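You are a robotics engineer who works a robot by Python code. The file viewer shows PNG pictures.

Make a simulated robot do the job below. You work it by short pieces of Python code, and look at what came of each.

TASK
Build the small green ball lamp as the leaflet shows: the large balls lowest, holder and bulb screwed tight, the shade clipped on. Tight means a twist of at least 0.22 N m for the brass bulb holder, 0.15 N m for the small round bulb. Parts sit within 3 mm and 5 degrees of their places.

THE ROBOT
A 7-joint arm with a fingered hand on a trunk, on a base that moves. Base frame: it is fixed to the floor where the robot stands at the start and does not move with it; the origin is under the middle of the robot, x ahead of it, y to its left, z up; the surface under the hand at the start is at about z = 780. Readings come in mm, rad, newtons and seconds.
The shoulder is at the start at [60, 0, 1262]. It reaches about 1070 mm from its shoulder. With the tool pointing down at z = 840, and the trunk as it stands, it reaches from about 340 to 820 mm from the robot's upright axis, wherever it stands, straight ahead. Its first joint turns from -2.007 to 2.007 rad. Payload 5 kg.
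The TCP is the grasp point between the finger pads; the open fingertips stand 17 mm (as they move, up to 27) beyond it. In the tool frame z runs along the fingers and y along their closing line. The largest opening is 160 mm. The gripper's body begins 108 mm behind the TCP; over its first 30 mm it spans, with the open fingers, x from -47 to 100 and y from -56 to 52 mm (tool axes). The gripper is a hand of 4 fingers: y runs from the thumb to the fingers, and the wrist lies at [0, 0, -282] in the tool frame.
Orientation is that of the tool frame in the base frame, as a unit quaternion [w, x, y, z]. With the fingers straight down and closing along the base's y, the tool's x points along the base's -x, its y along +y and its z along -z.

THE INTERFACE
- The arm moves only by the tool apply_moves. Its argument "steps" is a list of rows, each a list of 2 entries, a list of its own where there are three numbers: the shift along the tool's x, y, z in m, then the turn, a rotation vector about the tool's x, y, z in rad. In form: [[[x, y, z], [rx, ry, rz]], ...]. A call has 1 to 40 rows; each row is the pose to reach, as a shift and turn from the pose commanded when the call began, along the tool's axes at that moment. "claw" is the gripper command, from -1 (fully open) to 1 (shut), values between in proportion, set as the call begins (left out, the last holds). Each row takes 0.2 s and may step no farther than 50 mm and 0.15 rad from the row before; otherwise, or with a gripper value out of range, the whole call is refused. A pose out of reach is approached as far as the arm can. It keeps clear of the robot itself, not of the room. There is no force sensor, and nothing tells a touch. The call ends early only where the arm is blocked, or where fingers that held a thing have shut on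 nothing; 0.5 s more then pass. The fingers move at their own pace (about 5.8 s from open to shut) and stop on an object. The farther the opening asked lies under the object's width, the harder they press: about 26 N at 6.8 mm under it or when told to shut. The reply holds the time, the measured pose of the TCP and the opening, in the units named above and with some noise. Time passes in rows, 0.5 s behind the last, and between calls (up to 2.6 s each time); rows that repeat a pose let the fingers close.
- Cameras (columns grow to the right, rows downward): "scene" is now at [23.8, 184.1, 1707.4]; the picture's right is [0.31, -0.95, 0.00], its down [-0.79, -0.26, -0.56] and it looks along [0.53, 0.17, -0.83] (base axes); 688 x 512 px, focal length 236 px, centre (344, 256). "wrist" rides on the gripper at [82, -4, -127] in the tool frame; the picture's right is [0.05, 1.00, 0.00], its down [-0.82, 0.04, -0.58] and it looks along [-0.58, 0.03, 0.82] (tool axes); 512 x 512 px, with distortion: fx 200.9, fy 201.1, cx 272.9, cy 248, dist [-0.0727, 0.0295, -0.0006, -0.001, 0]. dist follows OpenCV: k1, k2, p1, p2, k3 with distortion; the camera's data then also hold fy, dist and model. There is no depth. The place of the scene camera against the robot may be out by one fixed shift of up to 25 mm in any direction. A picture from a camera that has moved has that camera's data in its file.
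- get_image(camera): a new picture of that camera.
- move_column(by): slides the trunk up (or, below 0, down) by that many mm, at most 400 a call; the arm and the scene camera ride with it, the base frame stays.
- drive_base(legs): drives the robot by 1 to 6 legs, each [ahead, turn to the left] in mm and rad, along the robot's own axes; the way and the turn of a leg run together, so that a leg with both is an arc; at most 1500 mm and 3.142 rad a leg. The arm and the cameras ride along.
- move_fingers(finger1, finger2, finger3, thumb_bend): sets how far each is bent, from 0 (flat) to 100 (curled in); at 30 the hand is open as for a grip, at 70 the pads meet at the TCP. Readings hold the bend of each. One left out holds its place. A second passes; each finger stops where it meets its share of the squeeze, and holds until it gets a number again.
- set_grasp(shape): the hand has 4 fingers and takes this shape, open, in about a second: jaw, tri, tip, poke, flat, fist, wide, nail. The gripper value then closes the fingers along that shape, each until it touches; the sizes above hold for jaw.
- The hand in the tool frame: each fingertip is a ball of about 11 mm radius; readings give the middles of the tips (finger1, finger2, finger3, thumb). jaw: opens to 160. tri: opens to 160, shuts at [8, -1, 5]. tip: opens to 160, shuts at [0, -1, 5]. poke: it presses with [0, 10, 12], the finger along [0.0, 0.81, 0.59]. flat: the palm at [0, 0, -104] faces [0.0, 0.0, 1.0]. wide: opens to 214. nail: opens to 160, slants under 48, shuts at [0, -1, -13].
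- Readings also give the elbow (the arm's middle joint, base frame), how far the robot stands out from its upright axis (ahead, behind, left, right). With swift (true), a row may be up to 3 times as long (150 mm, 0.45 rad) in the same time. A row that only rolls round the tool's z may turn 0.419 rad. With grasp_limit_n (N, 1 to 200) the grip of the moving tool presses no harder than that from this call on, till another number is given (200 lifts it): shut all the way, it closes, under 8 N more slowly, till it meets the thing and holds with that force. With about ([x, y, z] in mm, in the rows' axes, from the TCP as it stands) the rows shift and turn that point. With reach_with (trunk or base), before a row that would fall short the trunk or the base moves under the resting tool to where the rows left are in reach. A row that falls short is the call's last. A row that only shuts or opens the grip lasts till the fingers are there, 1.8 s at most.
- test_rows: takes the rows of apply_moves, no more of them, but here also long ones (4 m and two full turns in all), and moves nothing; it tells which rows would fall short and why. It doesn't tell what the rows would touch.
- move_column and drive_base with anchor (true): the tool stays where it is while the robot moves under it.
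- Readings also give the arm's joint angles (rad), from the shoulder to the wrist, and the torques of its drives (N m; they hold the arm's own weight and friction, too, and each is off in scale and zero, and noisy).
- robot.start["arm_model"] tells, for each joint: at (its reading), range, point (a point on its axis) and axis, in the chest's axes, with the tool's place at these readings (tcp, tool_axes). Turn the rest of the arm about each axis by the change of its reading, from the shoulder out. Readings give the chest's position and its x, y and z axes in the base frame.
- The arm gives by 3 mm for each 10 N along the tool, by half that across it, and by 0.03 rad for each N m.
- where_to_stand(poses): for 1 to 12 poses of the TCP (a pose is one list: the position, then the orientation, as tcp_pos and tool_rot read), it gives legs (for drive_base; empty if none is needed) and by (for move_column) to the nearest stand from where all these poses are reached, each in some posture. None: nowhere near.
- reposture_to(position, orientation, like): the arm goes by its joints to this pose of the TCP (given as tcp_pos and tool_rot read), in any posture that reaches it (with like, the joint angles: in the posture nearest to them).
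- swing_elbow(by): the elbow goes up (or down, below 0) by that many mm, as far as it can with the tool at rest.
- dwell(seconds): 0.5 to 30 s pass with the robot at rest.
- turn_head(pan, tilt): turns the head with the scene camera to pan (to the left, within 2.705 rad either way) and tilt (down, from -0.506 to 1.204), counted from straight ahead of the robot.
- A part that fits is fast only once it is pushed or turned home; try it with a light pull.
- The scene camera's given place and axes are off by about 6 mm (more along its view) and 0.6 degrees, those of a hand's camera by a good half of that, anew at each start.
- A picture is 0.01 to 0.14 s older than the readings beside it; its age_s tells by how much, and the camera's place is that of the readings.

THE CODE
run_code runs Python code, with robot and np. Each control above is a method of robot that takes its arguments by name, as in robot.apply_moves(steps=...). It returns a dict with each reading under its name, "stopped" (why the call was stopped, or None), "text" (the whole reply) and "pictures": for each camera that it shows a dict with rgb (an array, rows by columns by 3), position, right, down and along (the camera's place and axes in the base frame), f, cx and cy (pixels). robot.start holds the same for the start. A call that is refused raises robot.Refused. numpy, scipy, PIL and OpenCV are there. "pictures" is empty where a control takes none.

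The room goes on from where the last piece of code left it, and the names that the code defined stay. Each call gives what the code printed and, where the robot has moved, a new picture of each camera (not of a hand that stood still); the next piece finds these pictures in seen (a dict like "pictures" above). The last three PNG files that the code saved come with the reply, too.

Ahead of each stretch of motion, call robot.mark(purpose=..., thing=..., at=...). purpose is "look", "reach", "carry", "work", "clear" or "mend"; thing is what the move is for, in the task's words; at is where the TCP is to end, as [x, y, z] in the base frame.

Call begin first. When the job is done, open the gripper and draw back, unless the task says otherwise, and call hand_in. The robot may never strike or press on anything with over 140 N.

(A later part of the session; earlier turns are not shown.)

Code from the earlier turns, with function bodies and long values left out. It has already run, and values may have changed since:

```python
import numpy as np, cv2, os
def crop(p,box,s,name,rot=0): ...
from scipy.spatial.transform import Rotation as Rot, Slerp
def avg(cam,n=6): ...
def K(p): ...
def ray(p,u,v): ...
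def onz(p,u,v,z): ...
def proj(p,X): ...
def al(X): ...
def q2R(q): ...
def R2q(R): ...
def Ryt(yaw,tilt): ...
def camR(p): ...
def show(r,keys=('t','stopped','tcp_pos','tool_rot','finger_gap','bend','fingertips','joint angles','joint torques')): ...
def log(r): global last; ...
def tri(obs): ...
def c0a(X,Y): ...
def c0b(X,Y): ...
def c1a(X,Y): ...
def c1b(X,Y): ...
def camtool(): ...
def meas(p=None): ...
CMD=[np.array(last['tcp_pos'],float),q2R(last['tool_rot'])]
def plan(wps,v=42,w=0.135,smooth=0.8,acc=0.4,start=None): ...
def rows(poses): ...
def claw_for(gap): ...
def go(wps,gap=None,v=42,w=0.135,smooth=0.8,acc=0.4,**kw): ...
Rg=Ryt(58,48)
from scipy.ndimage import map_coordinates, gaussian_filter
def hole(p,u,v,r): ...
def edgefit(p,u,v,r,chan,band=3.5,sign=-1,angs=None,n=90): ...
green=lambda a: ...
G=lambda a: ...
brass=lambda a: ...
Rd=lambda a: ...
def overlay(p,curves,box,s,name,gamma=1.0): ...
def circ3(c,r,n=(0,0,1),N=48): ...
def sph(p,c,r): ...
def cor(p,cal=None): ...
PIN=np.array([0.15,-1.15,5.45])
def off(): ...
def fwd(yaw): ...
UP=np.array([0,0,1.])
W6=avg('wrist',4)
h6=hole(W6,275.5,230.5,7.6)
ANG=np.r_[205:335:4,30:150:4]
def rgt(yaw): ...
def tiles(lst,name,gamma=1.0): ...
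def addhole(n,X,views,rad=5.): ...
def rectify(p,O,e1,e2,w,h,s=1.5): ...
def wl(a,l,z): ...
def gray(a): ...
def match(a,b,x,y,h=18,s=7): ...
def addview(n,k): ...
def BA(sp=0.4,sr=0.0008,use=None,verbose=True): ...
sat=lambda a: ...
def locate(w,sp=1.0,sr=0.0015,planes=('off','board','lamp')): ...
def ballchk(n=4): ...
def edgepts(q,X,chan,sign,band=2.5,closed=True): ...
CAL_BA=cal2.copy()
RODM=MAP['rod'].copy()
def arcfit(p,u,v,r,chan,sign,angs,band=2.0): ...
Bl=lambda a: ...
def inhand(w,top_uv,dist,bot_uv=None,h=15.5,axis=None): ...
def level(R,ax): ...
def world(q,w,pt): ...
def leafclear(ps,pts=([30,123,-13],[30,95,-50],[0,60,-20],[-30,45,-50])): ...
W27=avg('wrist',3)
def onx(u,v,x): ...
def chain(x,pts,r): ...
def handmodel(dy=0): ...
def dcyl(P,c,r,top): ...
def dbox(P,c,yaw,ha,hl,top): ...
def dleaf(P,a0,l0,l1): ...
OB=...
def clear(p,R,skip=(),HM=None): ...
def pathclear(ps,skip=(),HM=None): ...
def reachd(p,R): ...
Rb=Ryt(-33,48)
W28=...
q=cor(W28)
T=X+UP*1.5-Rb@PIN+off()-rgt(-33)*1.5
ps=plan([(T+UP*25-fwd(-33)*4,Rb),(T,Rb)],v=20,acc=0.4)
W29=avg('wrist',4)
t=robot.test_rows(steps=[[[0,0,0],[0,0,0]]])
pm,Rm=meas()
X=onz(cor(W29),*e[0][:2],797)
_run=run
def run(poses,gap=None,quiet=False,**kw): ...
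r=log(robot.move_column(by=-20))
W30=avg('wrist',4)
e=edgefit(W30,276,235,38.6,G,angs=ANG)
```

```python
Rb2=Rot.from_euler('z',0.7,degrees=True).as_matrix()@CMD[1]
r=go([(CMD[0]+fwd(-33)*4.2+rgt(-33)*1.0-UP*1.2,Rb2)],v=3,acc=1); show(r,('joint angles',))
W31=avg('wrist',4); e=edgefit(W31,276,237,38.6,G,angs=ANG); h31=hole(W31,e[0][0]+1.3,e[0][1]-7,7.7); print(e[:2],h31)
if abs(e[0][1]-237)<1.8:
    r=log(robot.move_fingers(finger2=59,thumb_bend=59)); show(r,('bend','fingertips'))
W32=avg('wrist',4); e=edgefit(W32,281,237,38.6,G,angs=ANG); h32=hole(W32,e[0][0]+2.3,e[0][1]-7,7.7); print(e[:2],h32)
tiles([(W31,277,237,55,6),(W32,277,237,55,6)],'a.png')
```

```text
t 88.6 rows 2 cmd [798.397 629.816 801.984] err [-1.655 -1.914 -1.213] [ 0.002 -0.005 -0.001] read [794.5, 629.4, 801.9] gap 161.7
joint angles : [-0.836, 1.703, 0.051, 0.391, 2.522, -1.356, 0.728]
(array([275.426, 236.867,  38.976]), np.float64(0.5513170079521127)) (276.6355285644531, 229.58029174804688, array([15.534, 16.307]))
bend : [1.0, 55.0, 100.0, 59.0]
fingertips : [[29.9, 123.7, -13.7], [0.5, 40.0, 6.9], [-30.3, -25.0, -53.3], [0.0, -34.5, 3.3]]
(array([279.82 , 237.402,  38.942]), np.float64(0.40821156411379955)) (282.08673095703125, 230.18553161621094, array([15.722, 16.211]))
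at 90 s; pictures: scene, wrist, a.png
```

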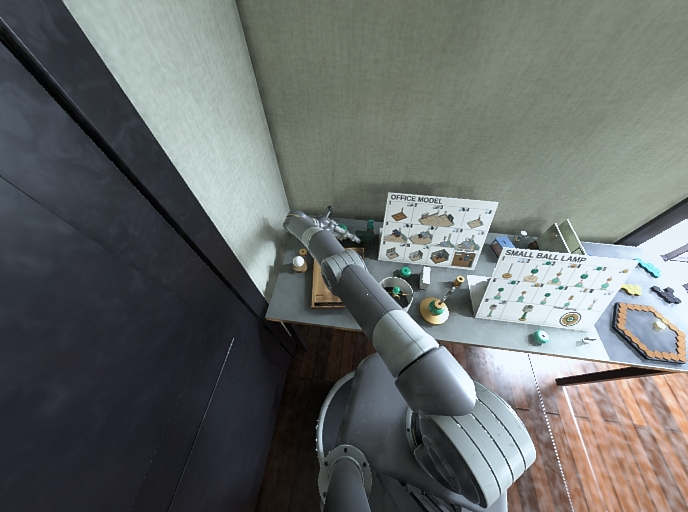

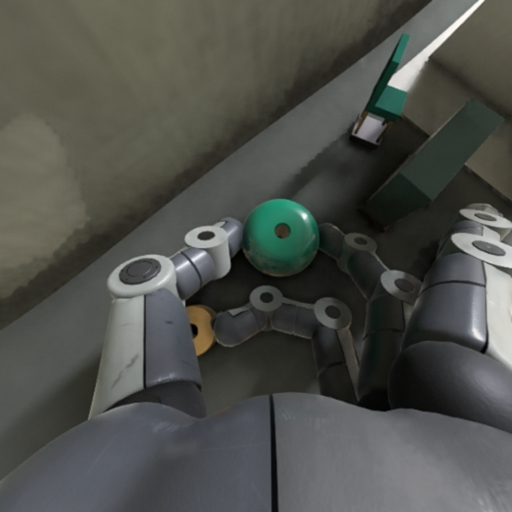

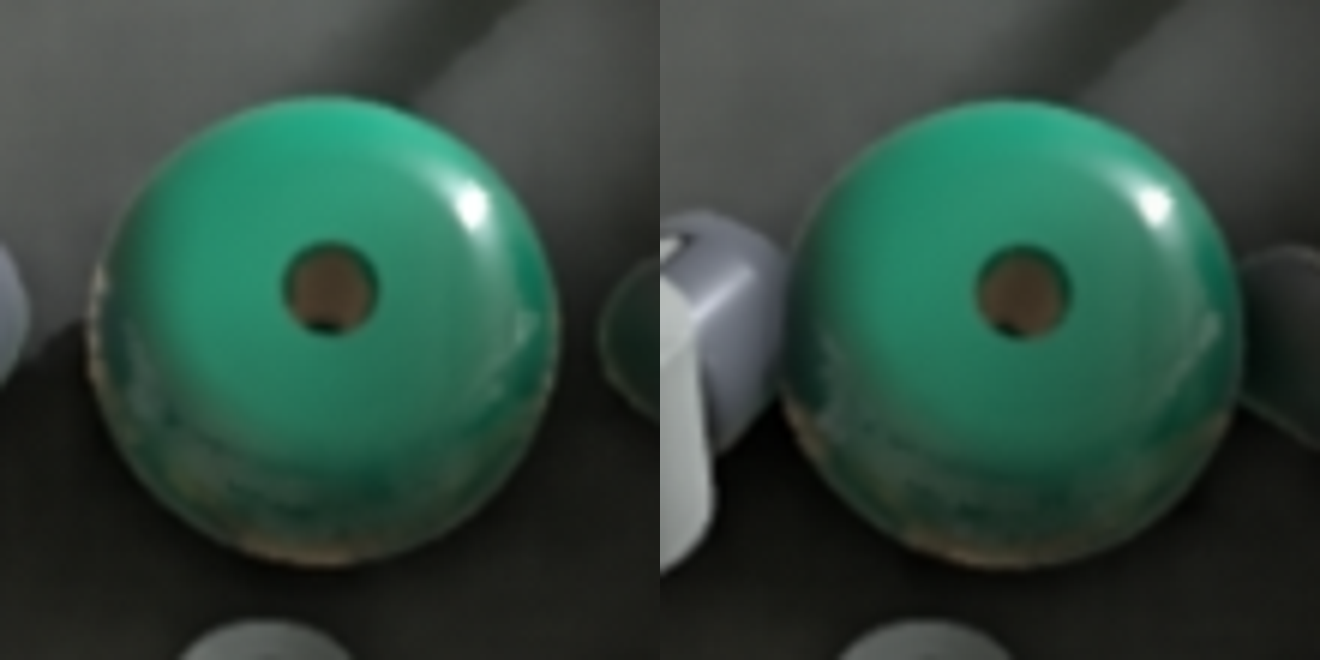

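```python
def ballhand(w,c_uv,h_uv,dist,hh):
    q=cor(w,CAL_BA); c=q['position']+dist*ray(q,*c_uv); top=onz(q,*h_uv,c[2]+hh); axis=(top-c)/np.linalg.norm(top-c)
    pm,Rm=meas(w); y=np.degrees(np.arctan2(Rm[0,1],-Rm[1,1])); print('tilt fwd,right',np.degrees([axis@fwd(y),axis@rgt(y)]))
    return Rm.T@(c-hh*axis-pm),Rm.T@axis
ballhand(W31,(275.43,236.87),h31[:2],154,17.5); ballhand(W6,(274.34,237.3),h6[:2],155,17.5)
bt,ax=ballhand(W32,e[0][:2],h32[:2],154,17.5)
Rl=level(Rg,ax); T=RODM+UP*6-Rl@bt
ps=plan([(CMD[0]+UP*80-fwd(-33)*6,Rb),([720,520,1030],Ryt(-8,48)),([600,260,1075],Ryt(42,48)),(T+UP*32,Rl),(T,Rl)],v=40,acc=0.22,smooth=0.6)
pc=pathclear(ps,('b2',),handmodel(8)); print(len(ps),pc); t=robot.test_rows(steps=rows(ps))['text']; print(t)
print([ (p+R@bt-RODM).round() for p,R in ps[-7:]])
if min(pc)[0]>3 and t.startswith('every'):
    robot.mark(purpose='carry',thing='large ball',at=[534,141,887])
    r=run(ps); show(r,('fingertips','joint angles','joint torques'))
    W33=avg('wrist',6); q=locate(W33)
    e=edgefit(W33,280,237.4,37,Rd,sign=1,band=2.5,angs=np.r_[235:335:3,30:135:3]); h=edgefit(W33,282,230.5,7.3,green,band=2.5,sign=1); print(e[:2],h[:2])
    print('rod-bore',RODM-world(q,W33,bt))
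    tiles([(W32,280,237,55,6),(W33,280,237,55,6)],'a.png')
```

```text
tilt fwd,right [0.754 0.066]
tilt fwd,right [0.632 0.451]
tilt fwd,right [0.81  1.203]
23 [(10, 'cab'), (18, 'cab'), (33, 'cab'), (44, 'cab'), (60, 'cab'), (64, 'leafO'), (69, 'leafO'), (84, 'leafO'), (89, 'leafO'), (92, 'leafO'), (104, 'leafO'), (122, 'leafO'), (141, 'leafO'), (146, 'knob'), (128, 'rod'), (105, 'rod'), (84, 'rod'), (65, 'rod'), (54, 'rod'), (51, 'rod'), (39, 'rod'), (29, 'rod'), (24, 'rod')]
every row is in reach
fingertips at the last pose, as now bent (base frame): [[643.0, 83.0, 1060.0], [570.0, 124.0, 1022.0], [480.0, 103.0, 1038.0], [506.0, 161.0, 1023.0]]
[array([ 60., 110.,  50.]), array([43., 77., 48.]), array([25., 45., 44.]), array([10., 18., 37.]), array([ 3.,  6., 25.]), array([ 1.,  1., 13.]), array([0., 0., 6.])]
t 95.0 rows 23 cmd [ 534.642  141.343 1028.08 ] err [-0.285 -0.505 -1.189] [ 0.    -0.001 -0.001] read [533.5, 140.7, 1026.1] gap 145.1
fingertips : [[29.9, 123.7, -13.7], [0.4, 41.0, 7.8], [-30.3, -25.0, -53.3], [-0.1, -32.3, 2.4]]
joint angles : [0.684, 0.422, -0.007, 2.433, -1.597, -1.072, 2.199]
joint torques : [0.85, -26.94, 2.47, -2.44, 0.51, -1.62, 0.0]
locate n 76 d [-0.364  0.13   1.454] [0.72  1.517 0.013] rms 0.11
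(array([282.339, 237.62 ,  37.372]), np.float64(0.4437648873192224)) (array([284.94 , 231.006,   7.563]), np.float64(0.32277664792874927))
rod-bore [ 0.881  0.249 -6.241]
at 95 s; pictures: scene, wrist, a.png
```

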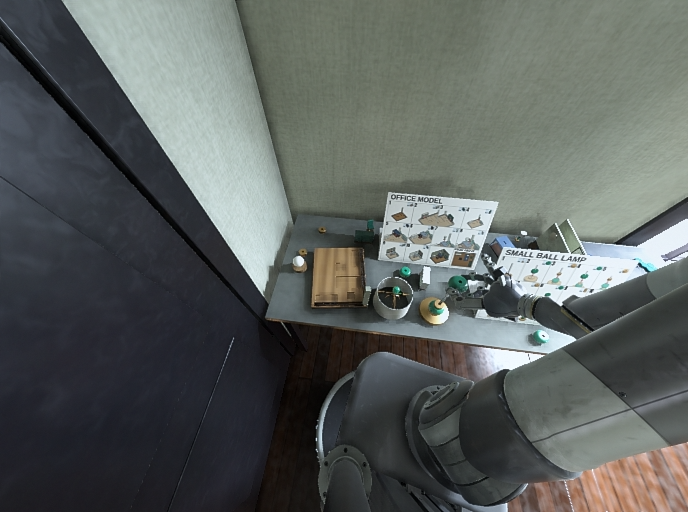

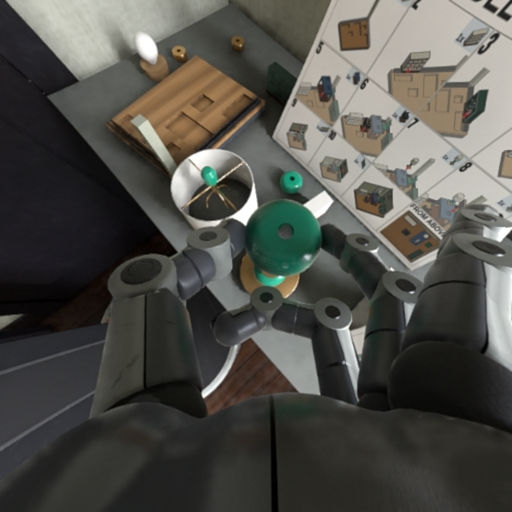

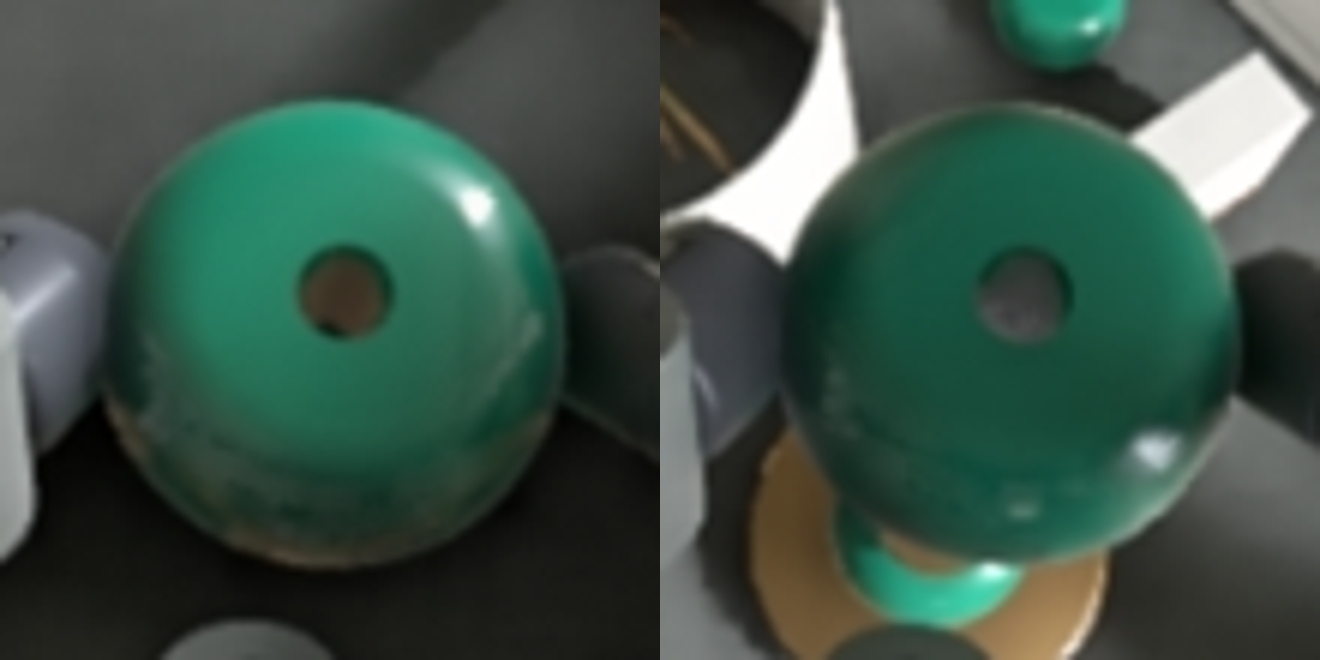

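```python
bt,ax=ballhand(W33,(282.4,237.6),(285.1,230.6),154,17.5)
d=RODM-world(q,W33,bt); print(d)
T=CMD[0]+0.75*np.array([d[0],d[1],0])
r=go([(T-UP*3,Rl),(T-UP*14,Rl)],v=3,smooth=0.3,acc=1); show(r,('fingertips','joint torques'))
def chk(u0=282.3,r0=37.2):
    w=avg('wrist',4); q=locate(w)
    e=edgefit(w,u0,237.4,r0,Rd,sign=1,band=2.5,angs=np.r_[235:335:3,30:135:3]); h=edgefit(w,u0+2.6,230.5,7.3,green,band=2.5,sign=1); print(e[:2],h[:2])
    d=RODM-world(q,w,bt); print('rod-bore',d); return w,d,e,h
W34,d,e,h=chk()
if np.hypot(*d[:2])<1.3 and abs(h[0][1]-231)<0.8 and abs(e[0][2]-37.35)<0.4:
    T=CMD[0]+0.6*np.array([d[0],d[1],0])
    r=go([(T-UP*3,Rl),(T-UP*42,Rl)],v=6,acc=0.3,smooth=0.3); show(r,('fingertips','joint torques'))
    W34,d,e,h=chk()
crop(W34,(150,130,410,350),5,'a.png')
```

```text
tilt fwd,right [-0.486  0.231]
[-0.762  1.223 -6.404]
t 96.3 rows 5 cmd [ 534.071  142.26  1014.08 ] err [-1.22   0.66  -2.363] [ 0.001 -0.001 -0.002] read [533.5, 141.2, 1011.9] gap 144.6
fingertips : [[29.9, 123.7, -13.7], [0.3, 42.1, 7.6], [-30.3, -25.0, -53.3], [-0.1, -32.3, 2.4]]
joint torques : [1.99, -27.54, 2.44, -1.99, 0.41, -1.63, -0.06]
locate n 72 d [ 0.126 -0.555  1.193] [-0.778  1.944  0.286] rms 0.15
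(array([282.747, 237.485,  37.355]), np.float64(0.44042933506615506)) (array([285.234, 231.146,   7.446]), np.float64(0.37512213196989613))
rod-bore [0.33  0.063 9.089]
t 98.5 rows 10 cmd [534.269 142.298 972.08 ] err [-0.883 -0.059 -0.547] [-0.001 -0.001 -0.   ] read [532.2, 142.9, 971.0] gap 144.6
fingertips : [[29.9, 123.7, -13.7], [0.3, 42.1, 7.6], [-30.3, -25.0, -53.3], [-0.1, -32.3, 2.4]]
joint torques : [2.48, -28.02, 1.83, -0.87, 0.09, -1.59, 0.0]
locate n 59 d [-0.097  0.407  0.41 ] [-0.002  2.555 -1.186] rms 0.25
(array([282.651, 237.612,  37.495]), np.float64(0.4412109352516181)) (array([286.927, 227.595,   9.653]), np.float64(0.6786890866800441))
rod-bore [ 0.086 -0.271 50.056]
at 99 s; pictures: scene, wrist, a.png
```

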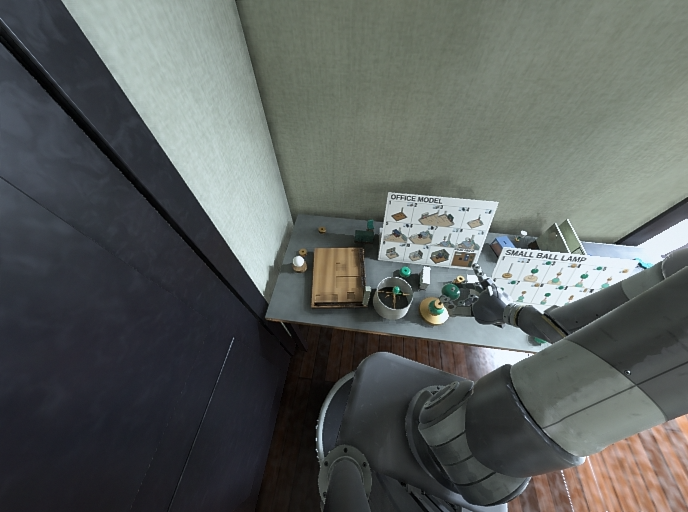

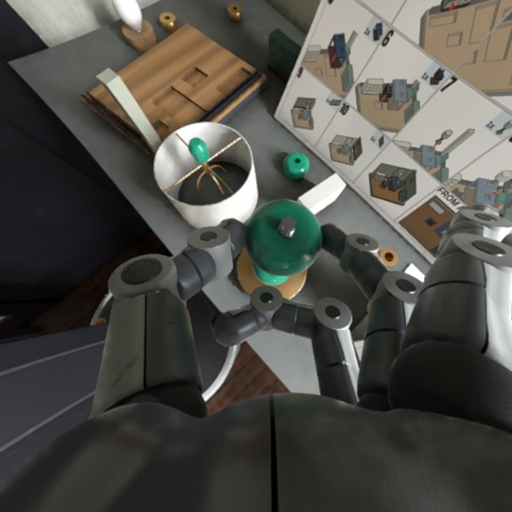

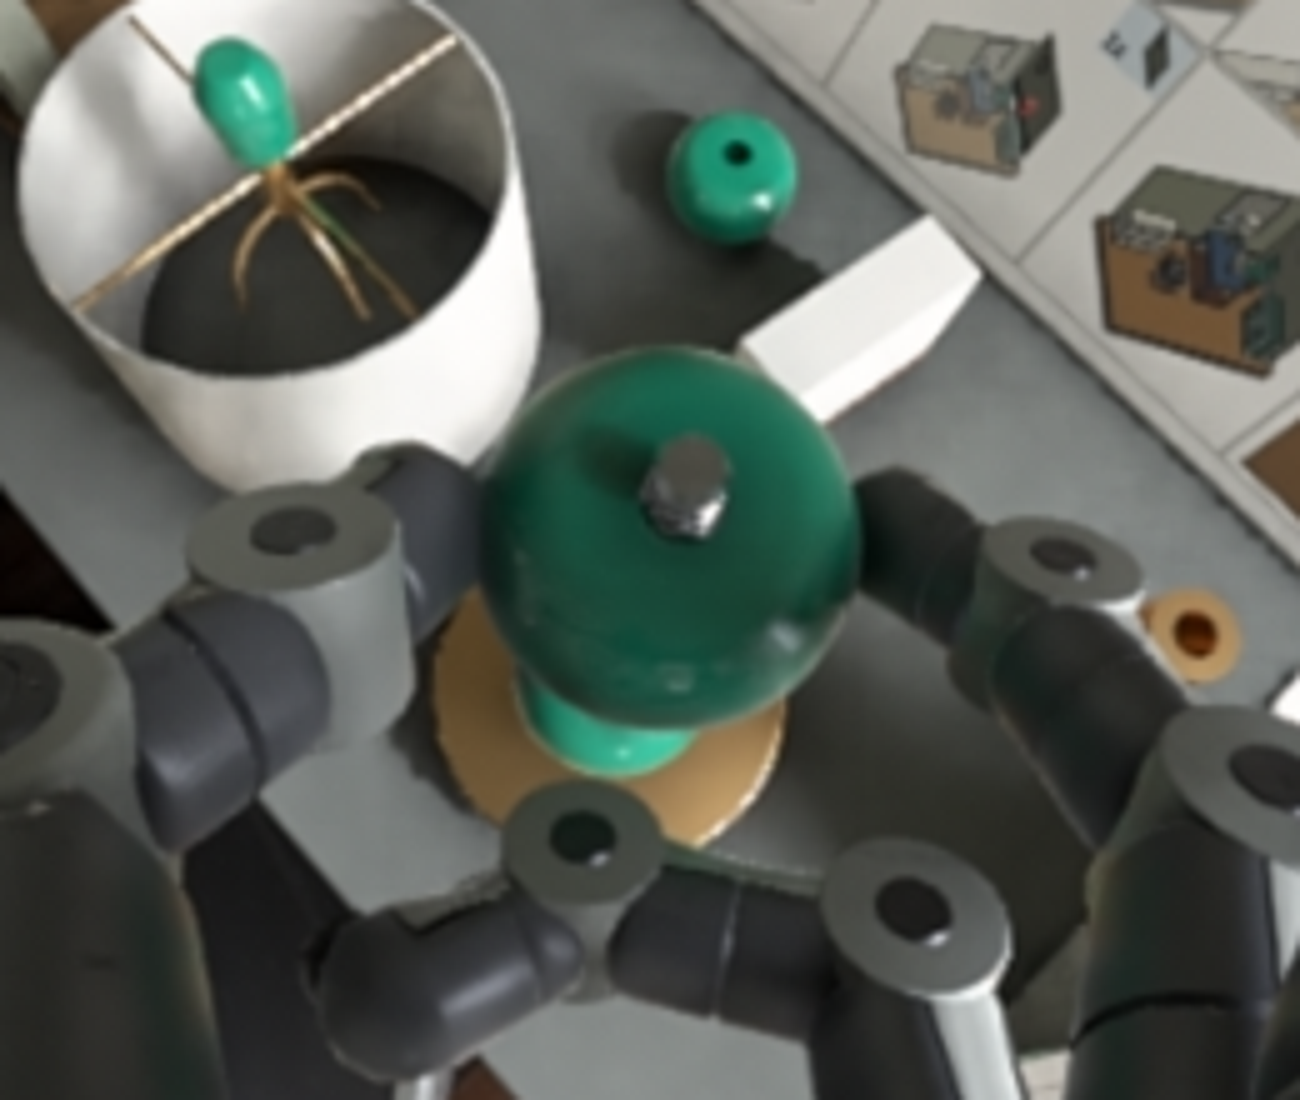

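```python
r=go([(CMD[0]+rgt(58)*0.8-UP*85.5,Rl)],v=11,acc=0.25); show(r,('fingertips','joint torques'))
W35=avg('wrist',3)
robot.mark(purpose='clear',thing='large ball',at=CMD[0].tolist())
r=log(robot.move_fingers(finger2=51,thumb_bend=55)); show(r,('bend','fingertips','joint torques'))
W36=avg('wrist',6); S36=avg('scene',3)
for w in (W35,W36): print(edgefit(w,282.5,237.4,37,Rd,sign=1,band=2.5,angs=np.r_[215:262:3,310:335:3,20:50:3])[:2])
tiles([(W35,280,238,50,6),(W36,280,238,50,6)],'a.png'); crop(W36,(270,0,450,200),6,'b.png'); crop(W27,(310,0,470,130),8,'c.png')
STACK=902; OB.pop('b2')
```

```text
t 101.1 rows 11 cmd [534.947 141.874 886.58 ] err [-0.906 -0.348 -2.698] [-0.001 -0.002 -0.   ] read [532.7, 141.2, 885.3] gap 144.6
fingertips : [[29.9, 123.7, -13.7], [0.3, 42.1, 7.6], [-30.3, -25.0, -53.3], [-0.1, -32.3, 2.4]]
joint torques : [1.67, -32.67, 2.91, 0.16, 0.03, -1.66, -0.01]
bend : [1.0, 51.0, 100.0, 54.0]
fingertips : [[29.9, 123.7, -13.7], [-0.1, 49.1, 6.3], [-30.3, -25.0, -53.3], [0.1, -43.6, 3.5]]
joint torques : [1.26, -31.81, 3.35, 0.28, -0.1, -1.69, -0.05]
(array([282.696, 237.979,  37.529]), np.float64(0.18430281049573383))
(array([281.577, 238.023,  36.81 ]), np.float64(0.19674341678731058))
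at 102 s; pictures: scene, wrist, a.png, b.png, c.png
```

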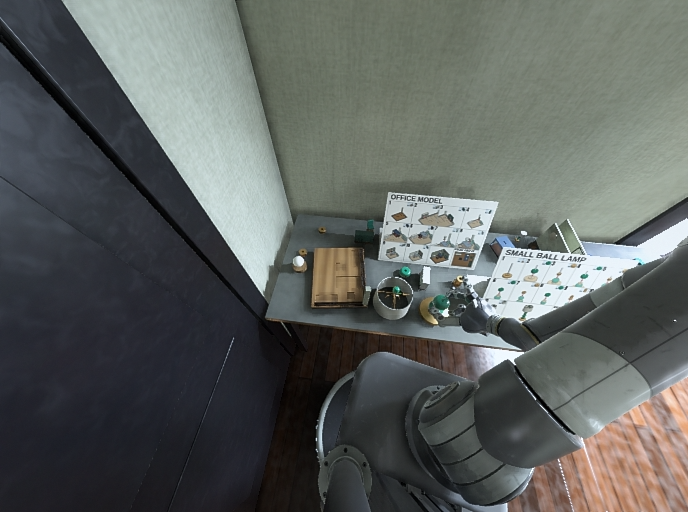

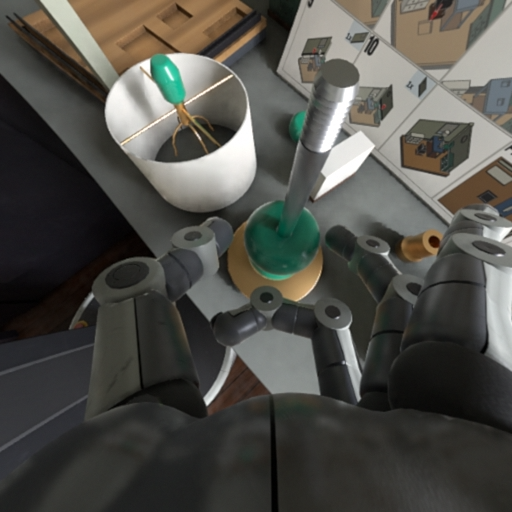

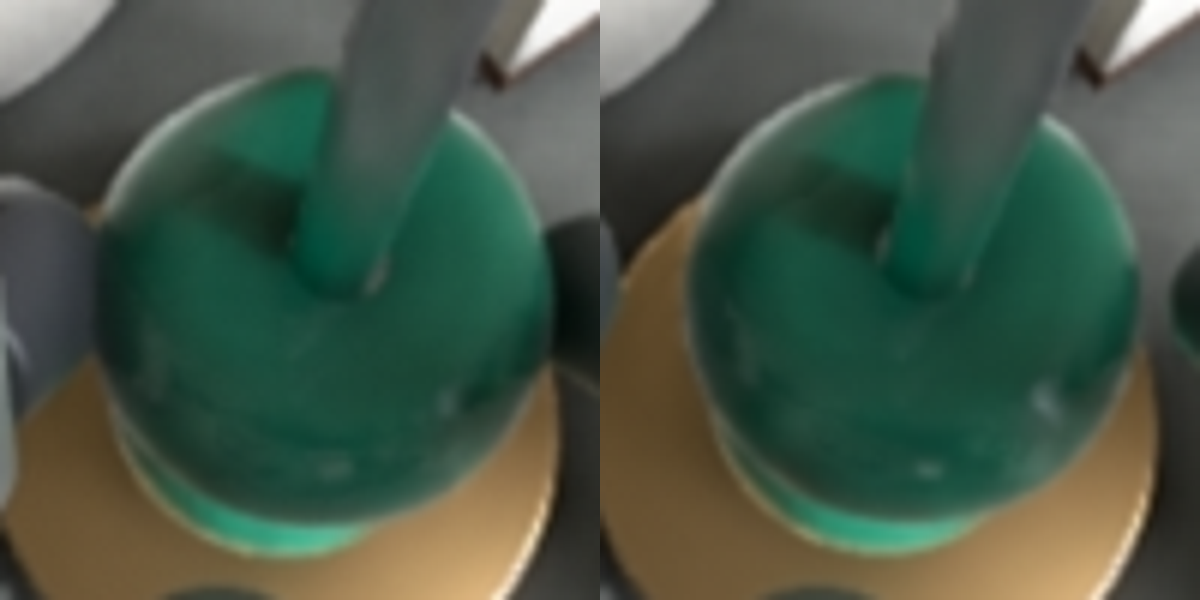

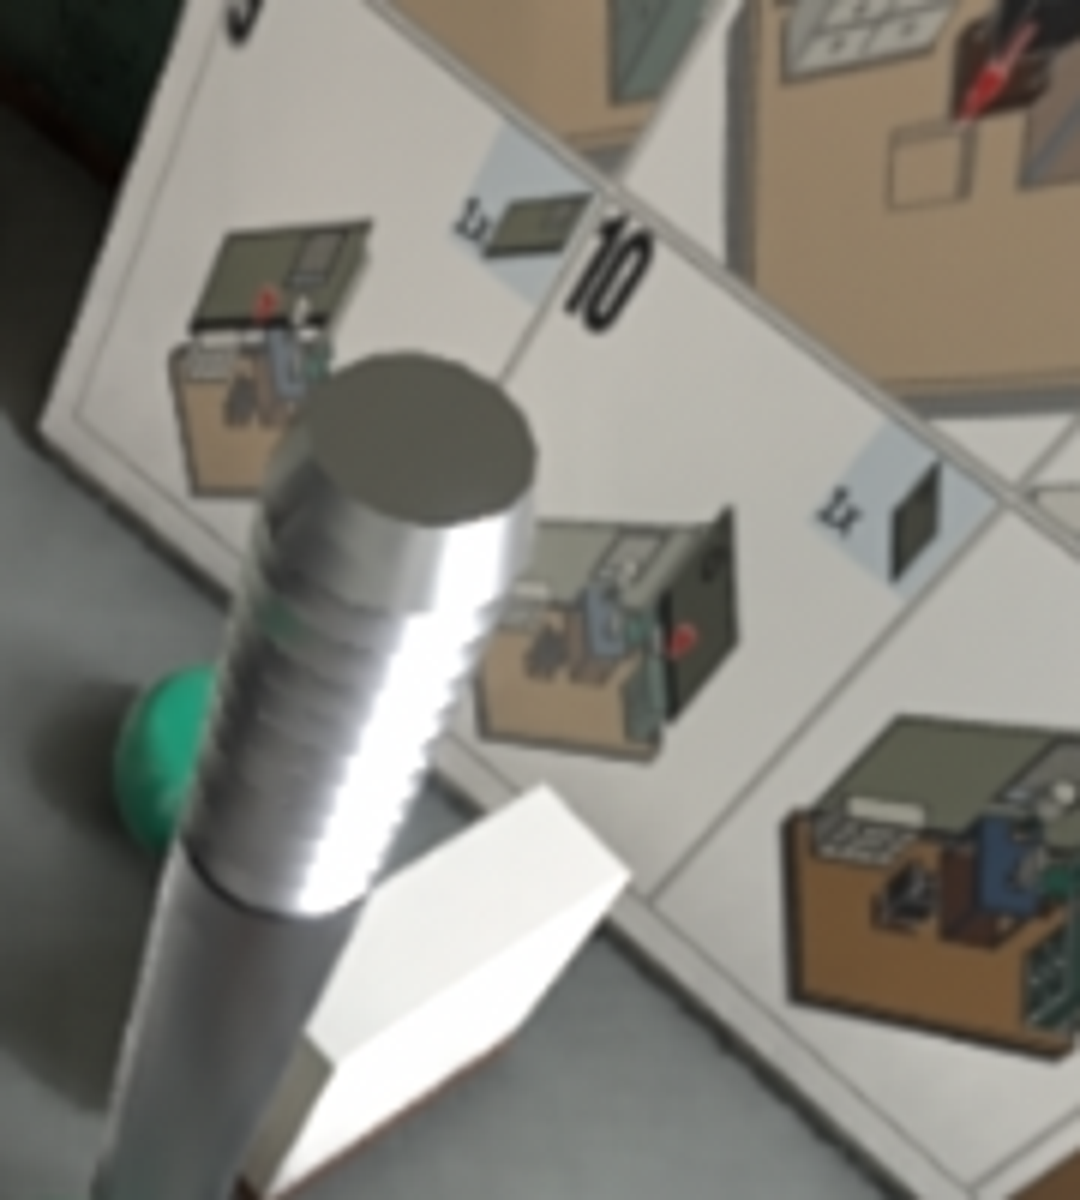

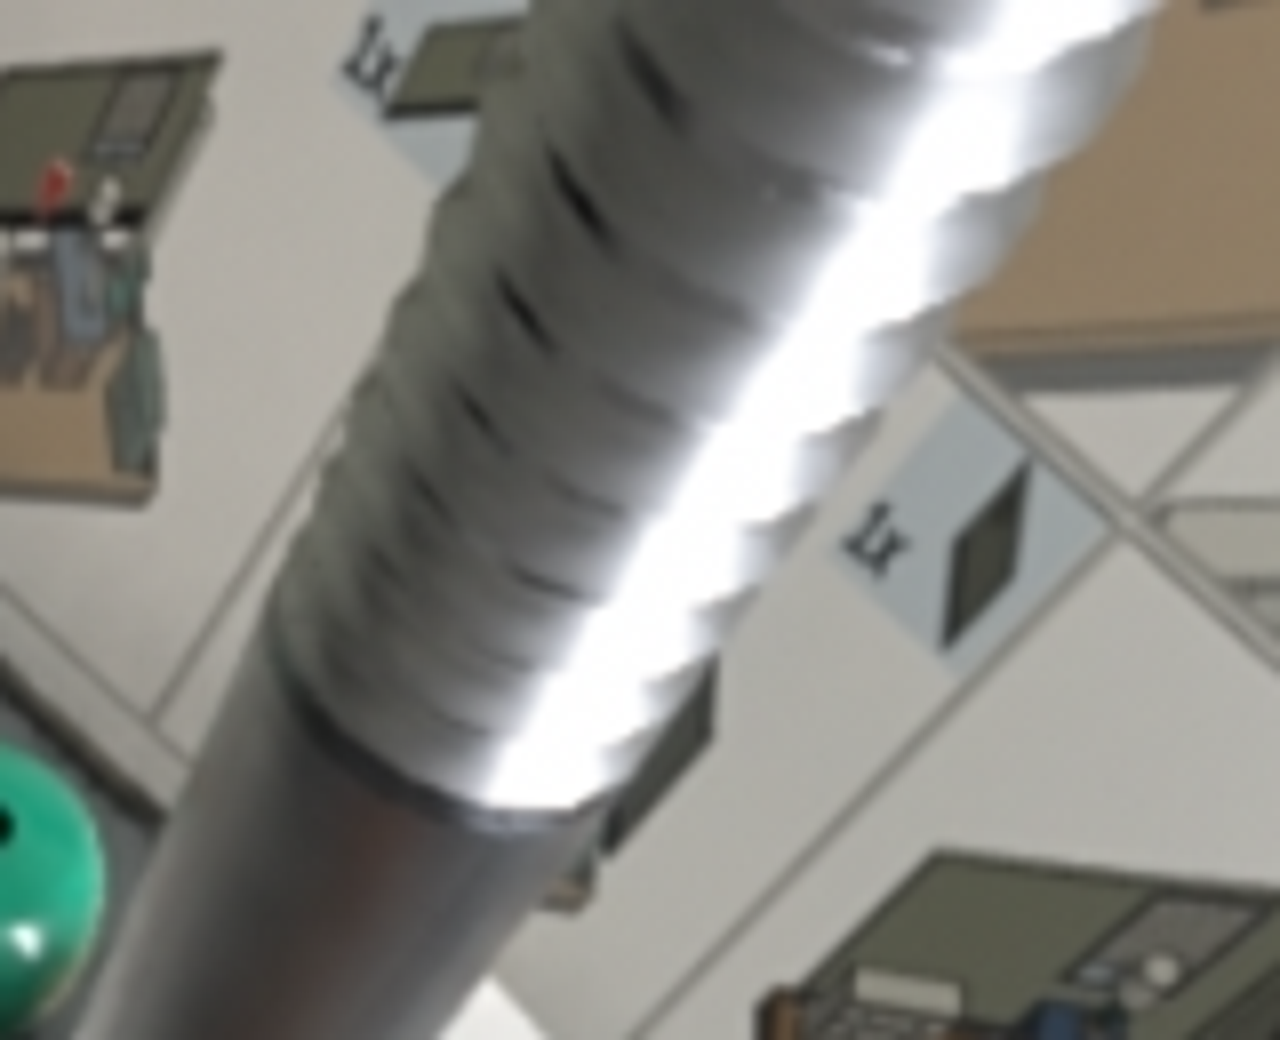

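```python
Rs=Ryt(35,48); X1=np.array([770.5,712,795.])
Th=X1-Rs@PIN+UP*45-fwd(35)*5
ps=plan([(CMD[0]-fwd(58)*18+UP*55,Rl),(CMD[0]-fwd(58)*12+UP*175,Rg),([590,260,1075],Ryt(52,48)),([700,560,1000],Ryt(38,48)),(Th,Rs)],v=42,acc=0.35)
pc=pathclear(ps,('s1',)); print(len(ps),pc)
t=robot.test_rows(steps=rows(ps+[(X1-Rs@PIN,Rs)]))['text']; print(t)
if min(pc)[0]>0 and t.startswith('every'):
    robot.mark(purpose='reach',thing='spacer',at=(X1-Rs@PIN).tolist())
    r=run(ps); show(r,('joint angles','chest position'))
    W37=avg('wrist',4); u,v=proj(cor(W37),X1+UP*4)[0]; print(u,v); crop(W37,(150,130,410,350),5,'a.png')
def findbrass(w,u,v,rad):
    g=gaussian_filter(brass(np.asarray(w['rgb'],float))/(np.asarray(w['rgb'],float)[...,0]+20),rad*0.7); iu,iv=int(u),int(v); s=g[iv-15:iv+16,iu-15:iu+16]; j,i=np.unravel_index(s.argmax(),s.shape)
    e=edgefit(w,iu-15+i,iv-15+j,rad,brass); e=edgefit(w,*e[0],brass); h=hole(w,e[0][0],e[0][1]-0.8,rad*0.3); print(e[:2],h); return e,h
e,h=findbrass(W37,u,v,17.3)
q=cor(W37); d=ray(q,*h[:2]); print(q['position']+d*(16.87*201/e[0][2])/(d@q['along']), onz(q,*h[:2],798.5))
```

```text
23 [(1, 'stack'), (15, 'stack'), (27, 'rod'), (27, 'rod'), (39, 'rod'), (55, 'rod'), (58, 'rod'), (72, 'rod'), (92, 'rod'), (112, 'rod'), (127, 'rod'), (116, 'leafO'), (95, 'leafO'), (74, 'leafO'), (53, 'leafO'), (36, 'leafO'), (39, 'leafO'), (60, 'leafO'), (83, 'cab'), (71, 'cab'), (68, 'board'), (59, 'board'), (56, 'board')]
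every row is in reach
fingertips at the last pose, as now bent (base frame): [[845.0, 612.0, 829.0], [797.0, 671.0, 793.0], [702.0, 695.0, 810.0], [743.0, 745.0, 795.0]]
t 108.1 rows 23 cmd [763.664 705.809 843.535] err [-2.705 -0.635 -0.369] [-0.003 -0.002  0.004] read [760.4, 705.5, 844.0] gap 155.4
joint angles : [-0.756, 1.185, -0.056, 1.429, 0.354, -0.358, 1.548]
chest position : [87.0, 170.4, 1242.8]
273.33395971736775 239.03256651992103
(array([272.482, 242.094,  17.209]), np.float64(0.1338715057600499)) (272.6489562988281, 241.47488403320312, array([ 9.702, 10.085]))
[768.735 711.36  796.45 ] [768.261 711.106 798.5  ]
at 108 s; pictures: scene, wrist, a.png
```

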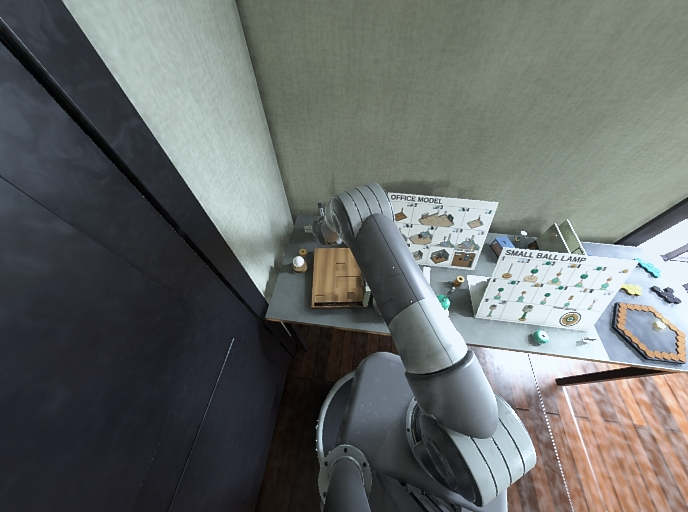

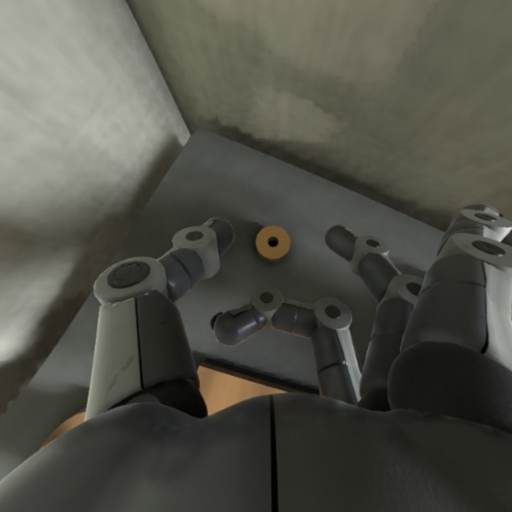

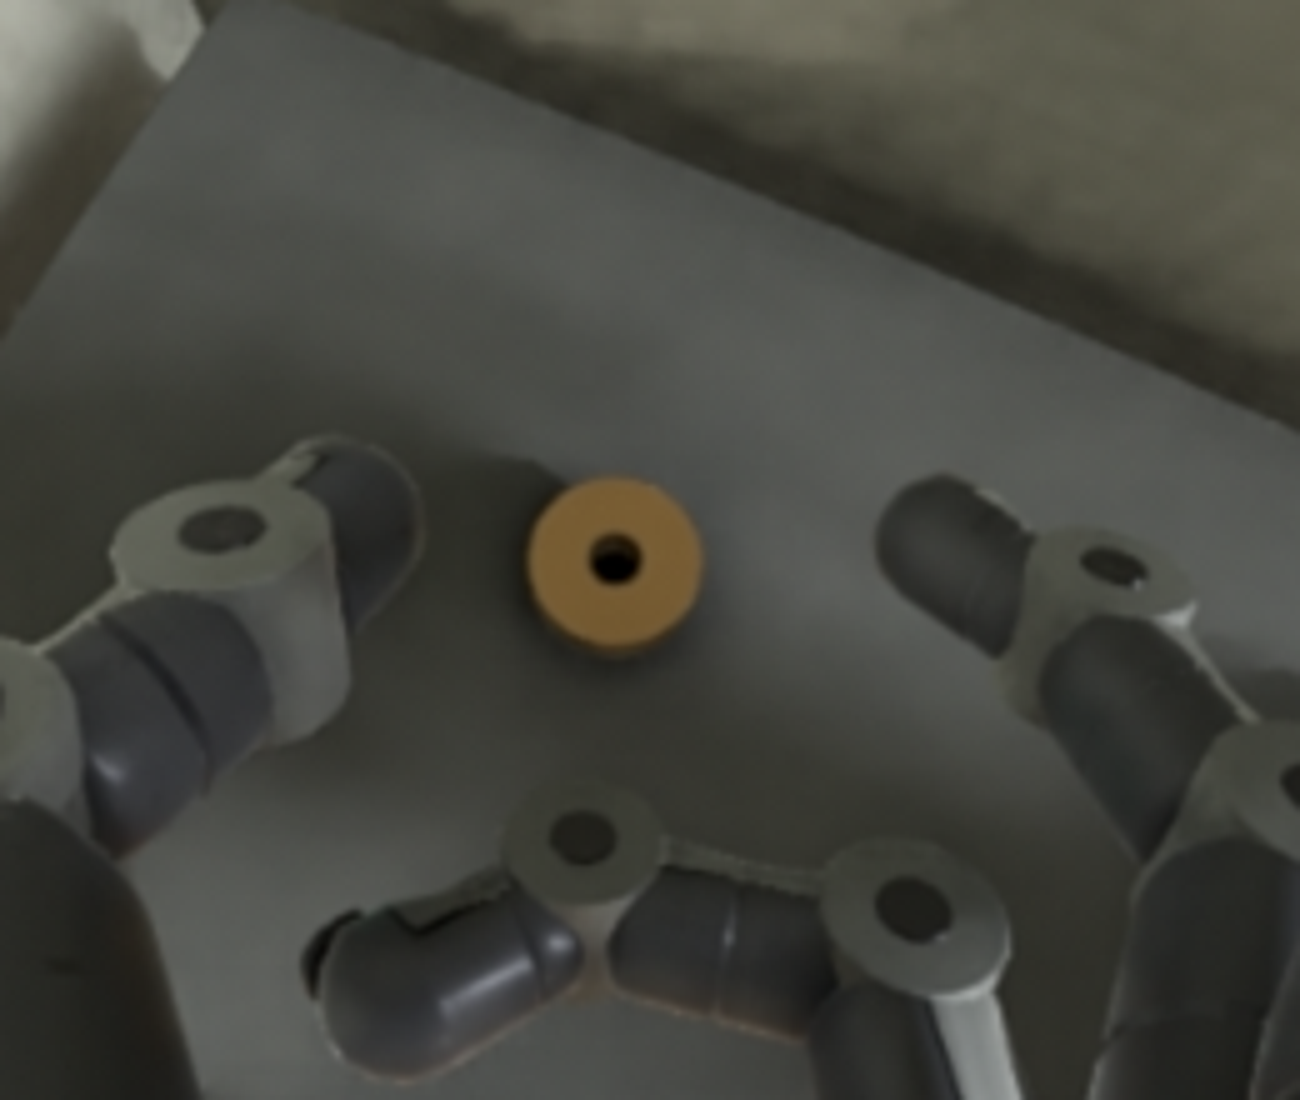

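```python
T=np.array([768.6,711.3,795.2])-Rs@np.array([0.15,3.0,5.45])+off()
r=go([(T+UP*14-fwd(35)*1,Rs),(T,Rs)],v=15,acc=0.4); show(r,('joint torques',))
W38=avg('wrist',3); e,h=findbrass(W38,280,234,22.4)
if abs(h[0]-280)<3.5 and abs(h[1]-235)<2.3:
    r=log(robot.move_fingers(finger2=65,thumb_bend=64)); show(r,('bend','fingertips','joint torques'))
W39=avg('wrist',3); e,h=findbrass(W39,280,234,22.4)
tiles([(W38,277,237,50,6),(W39,277,237,50,6)],'a.png')
```

```text
t 109.6 rows 5 cmd [766.184 712.012 799.105] err [-2.572 -0.277  0.454] [-0.002 -0.002  0.005] read [763.7, 712.3, 798.9] gap 155.4
joint torques : [2.11, -50.13, 0.78, -5.05, -0.18, -1.78, 0.03]
(array([279.141, 235.726,  22.356]), np.float64(0.30697197022529005)) (279.4180908203125, 234.73187255859375, array([13.251, 13.711]))
bend : [1.0, 61.0, 100.0, 62.0]
fingertips : [[29.9, 123.7, -13.7], [-0.6, 26.3, 8.2], [-30.3, -25.0, -53.3], [-0.4, -26.0, 3.2]]
joint torques : [-0.24, -46.59, 1.4, -4.98, -0.08, -1.12, -0.01]
(array([276.218, 235.483,  22.3  ]), np.float64(0.43544651604177087)) (276.5043029785156, 234.26971435546875, array([13.48 , 13.607]))
at 112 s; pictures: scene, wrist, a.png
```

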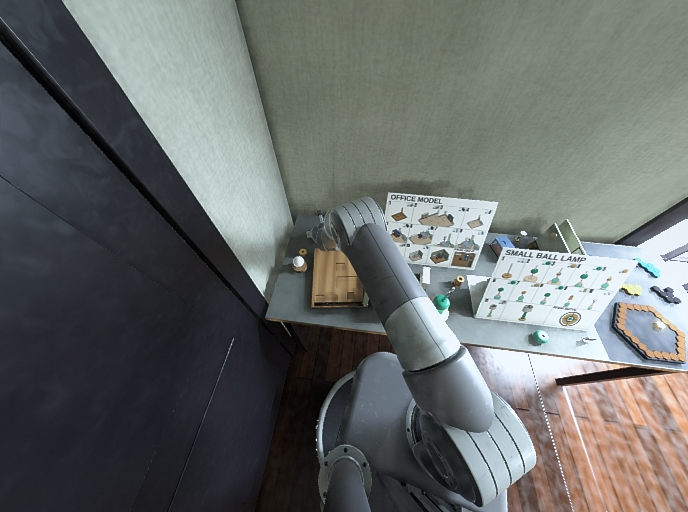

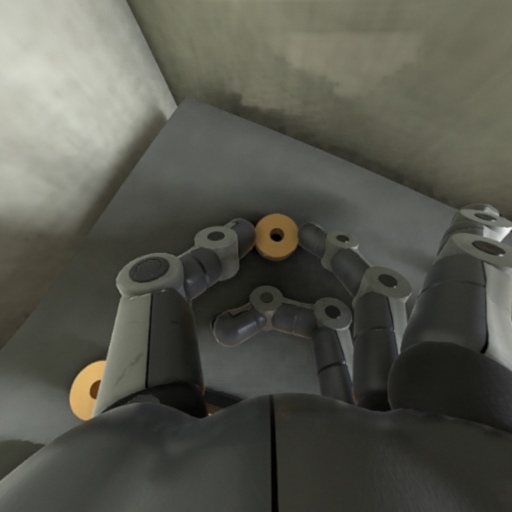

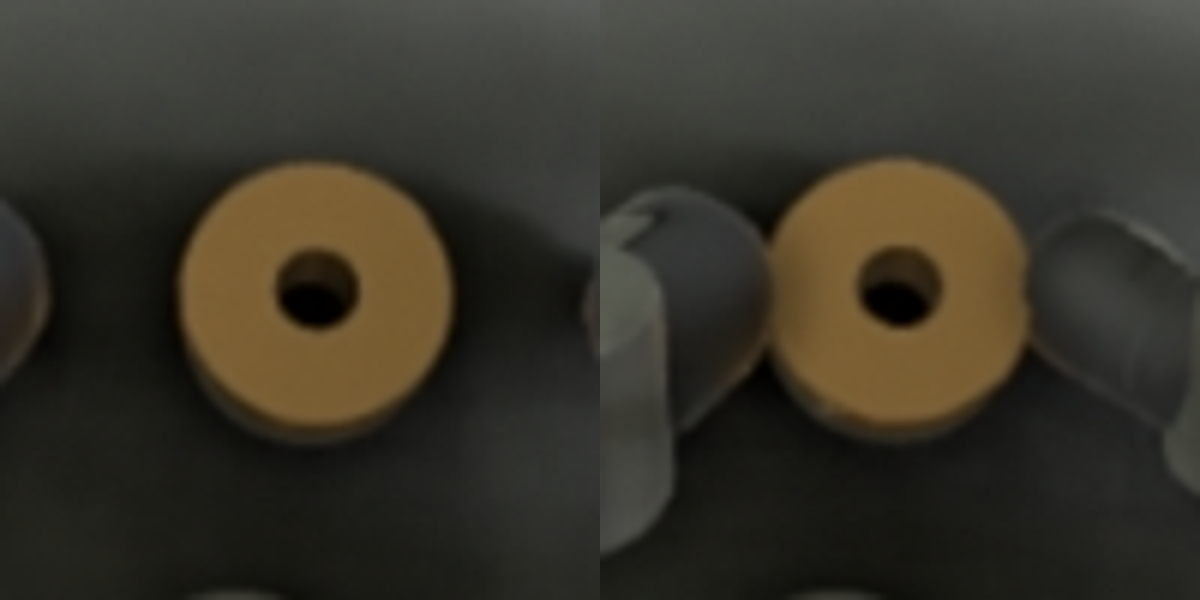

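```python
robot.mark(purpose='carry',thing='spacer',at=[534,141,912])
r=go([(CMD[0]+UP*25-fwd(35)*4,Rs)],v=10,acc=0.5); show(r,('bend','fingertips'))
W40=avg('wrist',6); e,h=findbrass(W40,278,234,22.4)
tiles([(W39,277,237,30,10),(W40,277,237,30,10)],'a.png',0.6)
print(arcfit(W40,h[0]-1,h[1]+5,6.1,brass,1,np.arange(235,326,5)))
```

```text
t 113.3 rows 4 cmd [762.908 709.717 824.105] err [-1.508 -0.934 -1.413] [-0.002 -0.002  0.005] read [760.0, 708.8, 823.6] gap 139.3
bend : [1.0, 62.0, 100.0, 62.0]
fingertips : [[29.9, 123.7, -13.7], [-0.3, 25.9, 7.9], [-30.3, -25.0, -53.3], [-0.4, -26.0, 3.2]]
(array([275.506, 235.748,  22.257]), np.float64(0.502399965838551)) (275.83795166015625, 236.2775421142578, array([10.491, 12.166]))
(array([274.282, 239.342]), np.float64(0.0650215764760065))
at 113 s; pictures: scene, wrist, a.png
```

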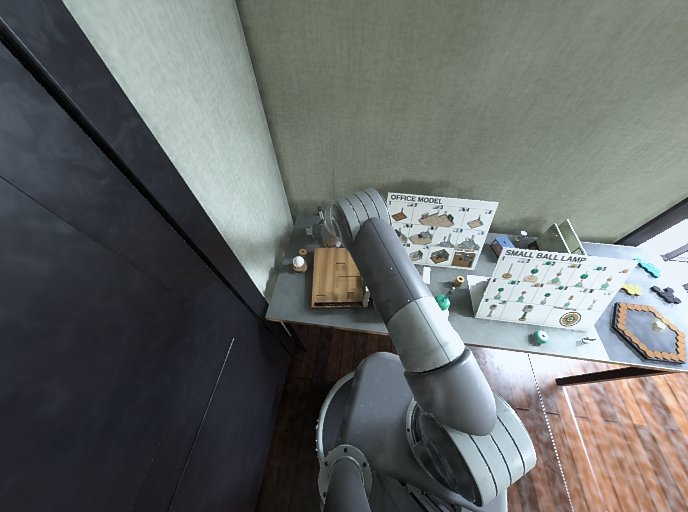

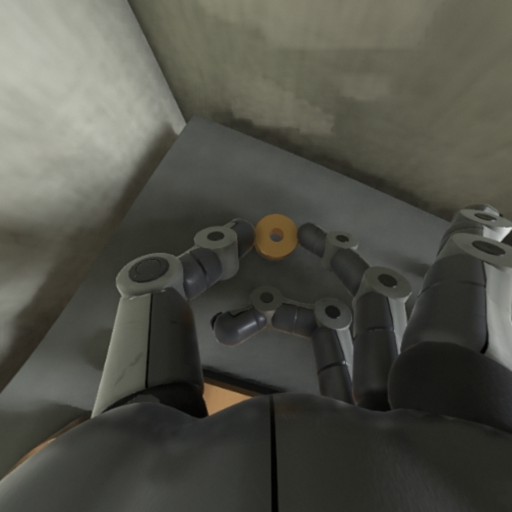

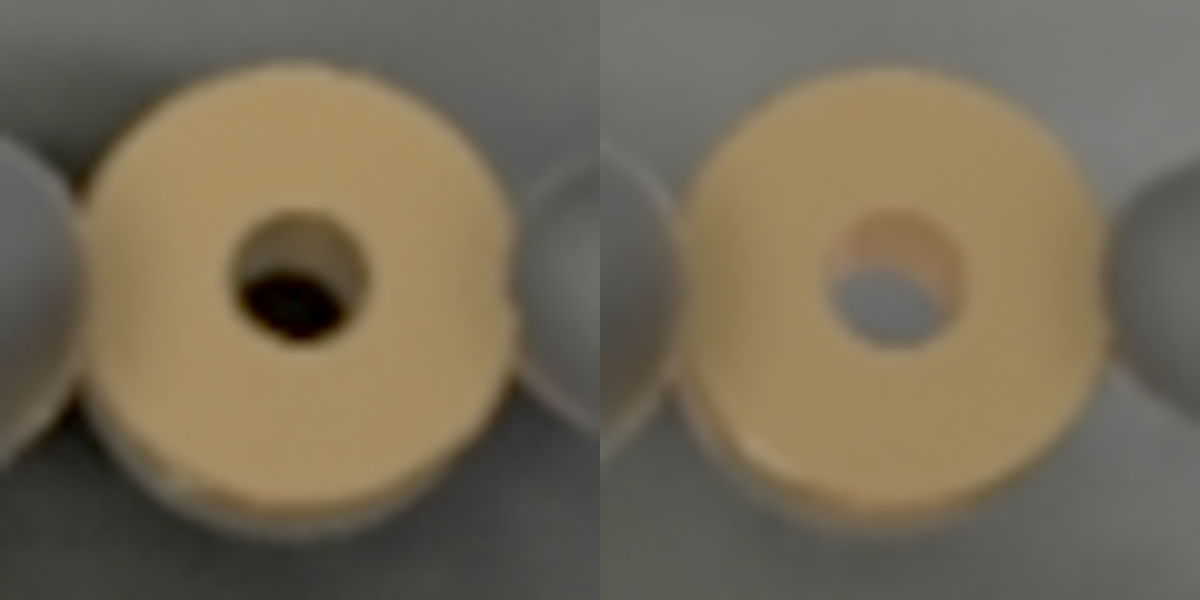

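```python
OB.pop('s1')
bt,ax=inhand(W40,(276.0,234.5),152,(274.3,239.3),h=14.5); print(bt,meas()[1]@ax)
Rl=level(Rg,ax); T=RODM+UP*6-Rl@bt
ps=plan([(CMD[0]+UP*70-fwd(35)*25,Rs),([670,520,1020],Ryt(40,48)),([590,260,1070],Ryt(52,48)),(T+UP*32,Rl),(T,Rl)],v=40,acc=0.22,smooth=0.6)
pc=pathclear(ps,(),handmodel(20)); print(len(ps),pc); t=robot.test_rows(steps=rows(ps))['text']; print(t)
if min(pc)[0]>3 and t.startswith('every'):
    r=run(ps); show(r,('fingertips','joint angles','joint torques'))
    W41=avg('wrist',6); q=locate(W41)
    d=RODM-world(q,W41,bt); print('rod-bore',d)
    overlay(W41,[proj(q,circ3(RODM,3.8,N=24)),proj(q,circ3(world(q,W41,bt+14.5*ax),5.1,N=24))],(240,200,320,280),12,'a.png',0.7)
```

```text
[-8.667  0.758 13.62 ] [ 0.02  -0.037  0.999]
23 [(48, 'board'), (54, 'board'), (68, 'board'), (85, 'board'), (101, 'cab'), (92, 'leafO'), (66, 'leafO'), (48, 'leafO'), (48, 'leafO'), (63, 'leafO'), (81, 'leafO'), (99, 'leafO'), (116, 'leafO'), (132, 'knob'), (117, 'rod'), (101, 'rod'), (81, 'rod'), (61, 'rod'), (50, 'rod'), (43, 'rod'), (30, 'rod'), (19, 'rod'), (15, 'rod')]
every row is in reach
fingertips at the last pose, as now bent (base frame): [[644.0, 81.0, 1058.0], [560.0, 129.0, 1017.0], [482.0, 101.0, 1033.0], [514.0, 153.0, 1018.0]]
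t 118.3 rows 23 cmd [ 536.379  138.45  1022.885] err [-0.956 -1.181 -3.512] [ 0.005  0.003 -0.001] read [535.6, 137.1, 1019.9] gap 139.4
fingertips : [[29.9, 123.7, -13.7], [-0.3, 25.9, 7.9], [-30.3, -25.0, -53.3], [0.2, -27.4, 3.0]]
joint angles : [0.663, 0.435, -0.023, 2.436, -1.574, -1.045, 2.147]
joint torques : [0.69, -27.05, 2.46, -2.44, 0.38, -1.5, 0.03]
locate n 74 d [0.105 0.338 1.267] [1.283 1.204 0.033] rms 0.14
rod-bore [ 1.083  0.565 -3.758]
at 118 s; pictures: scene, wrist, a.png
```

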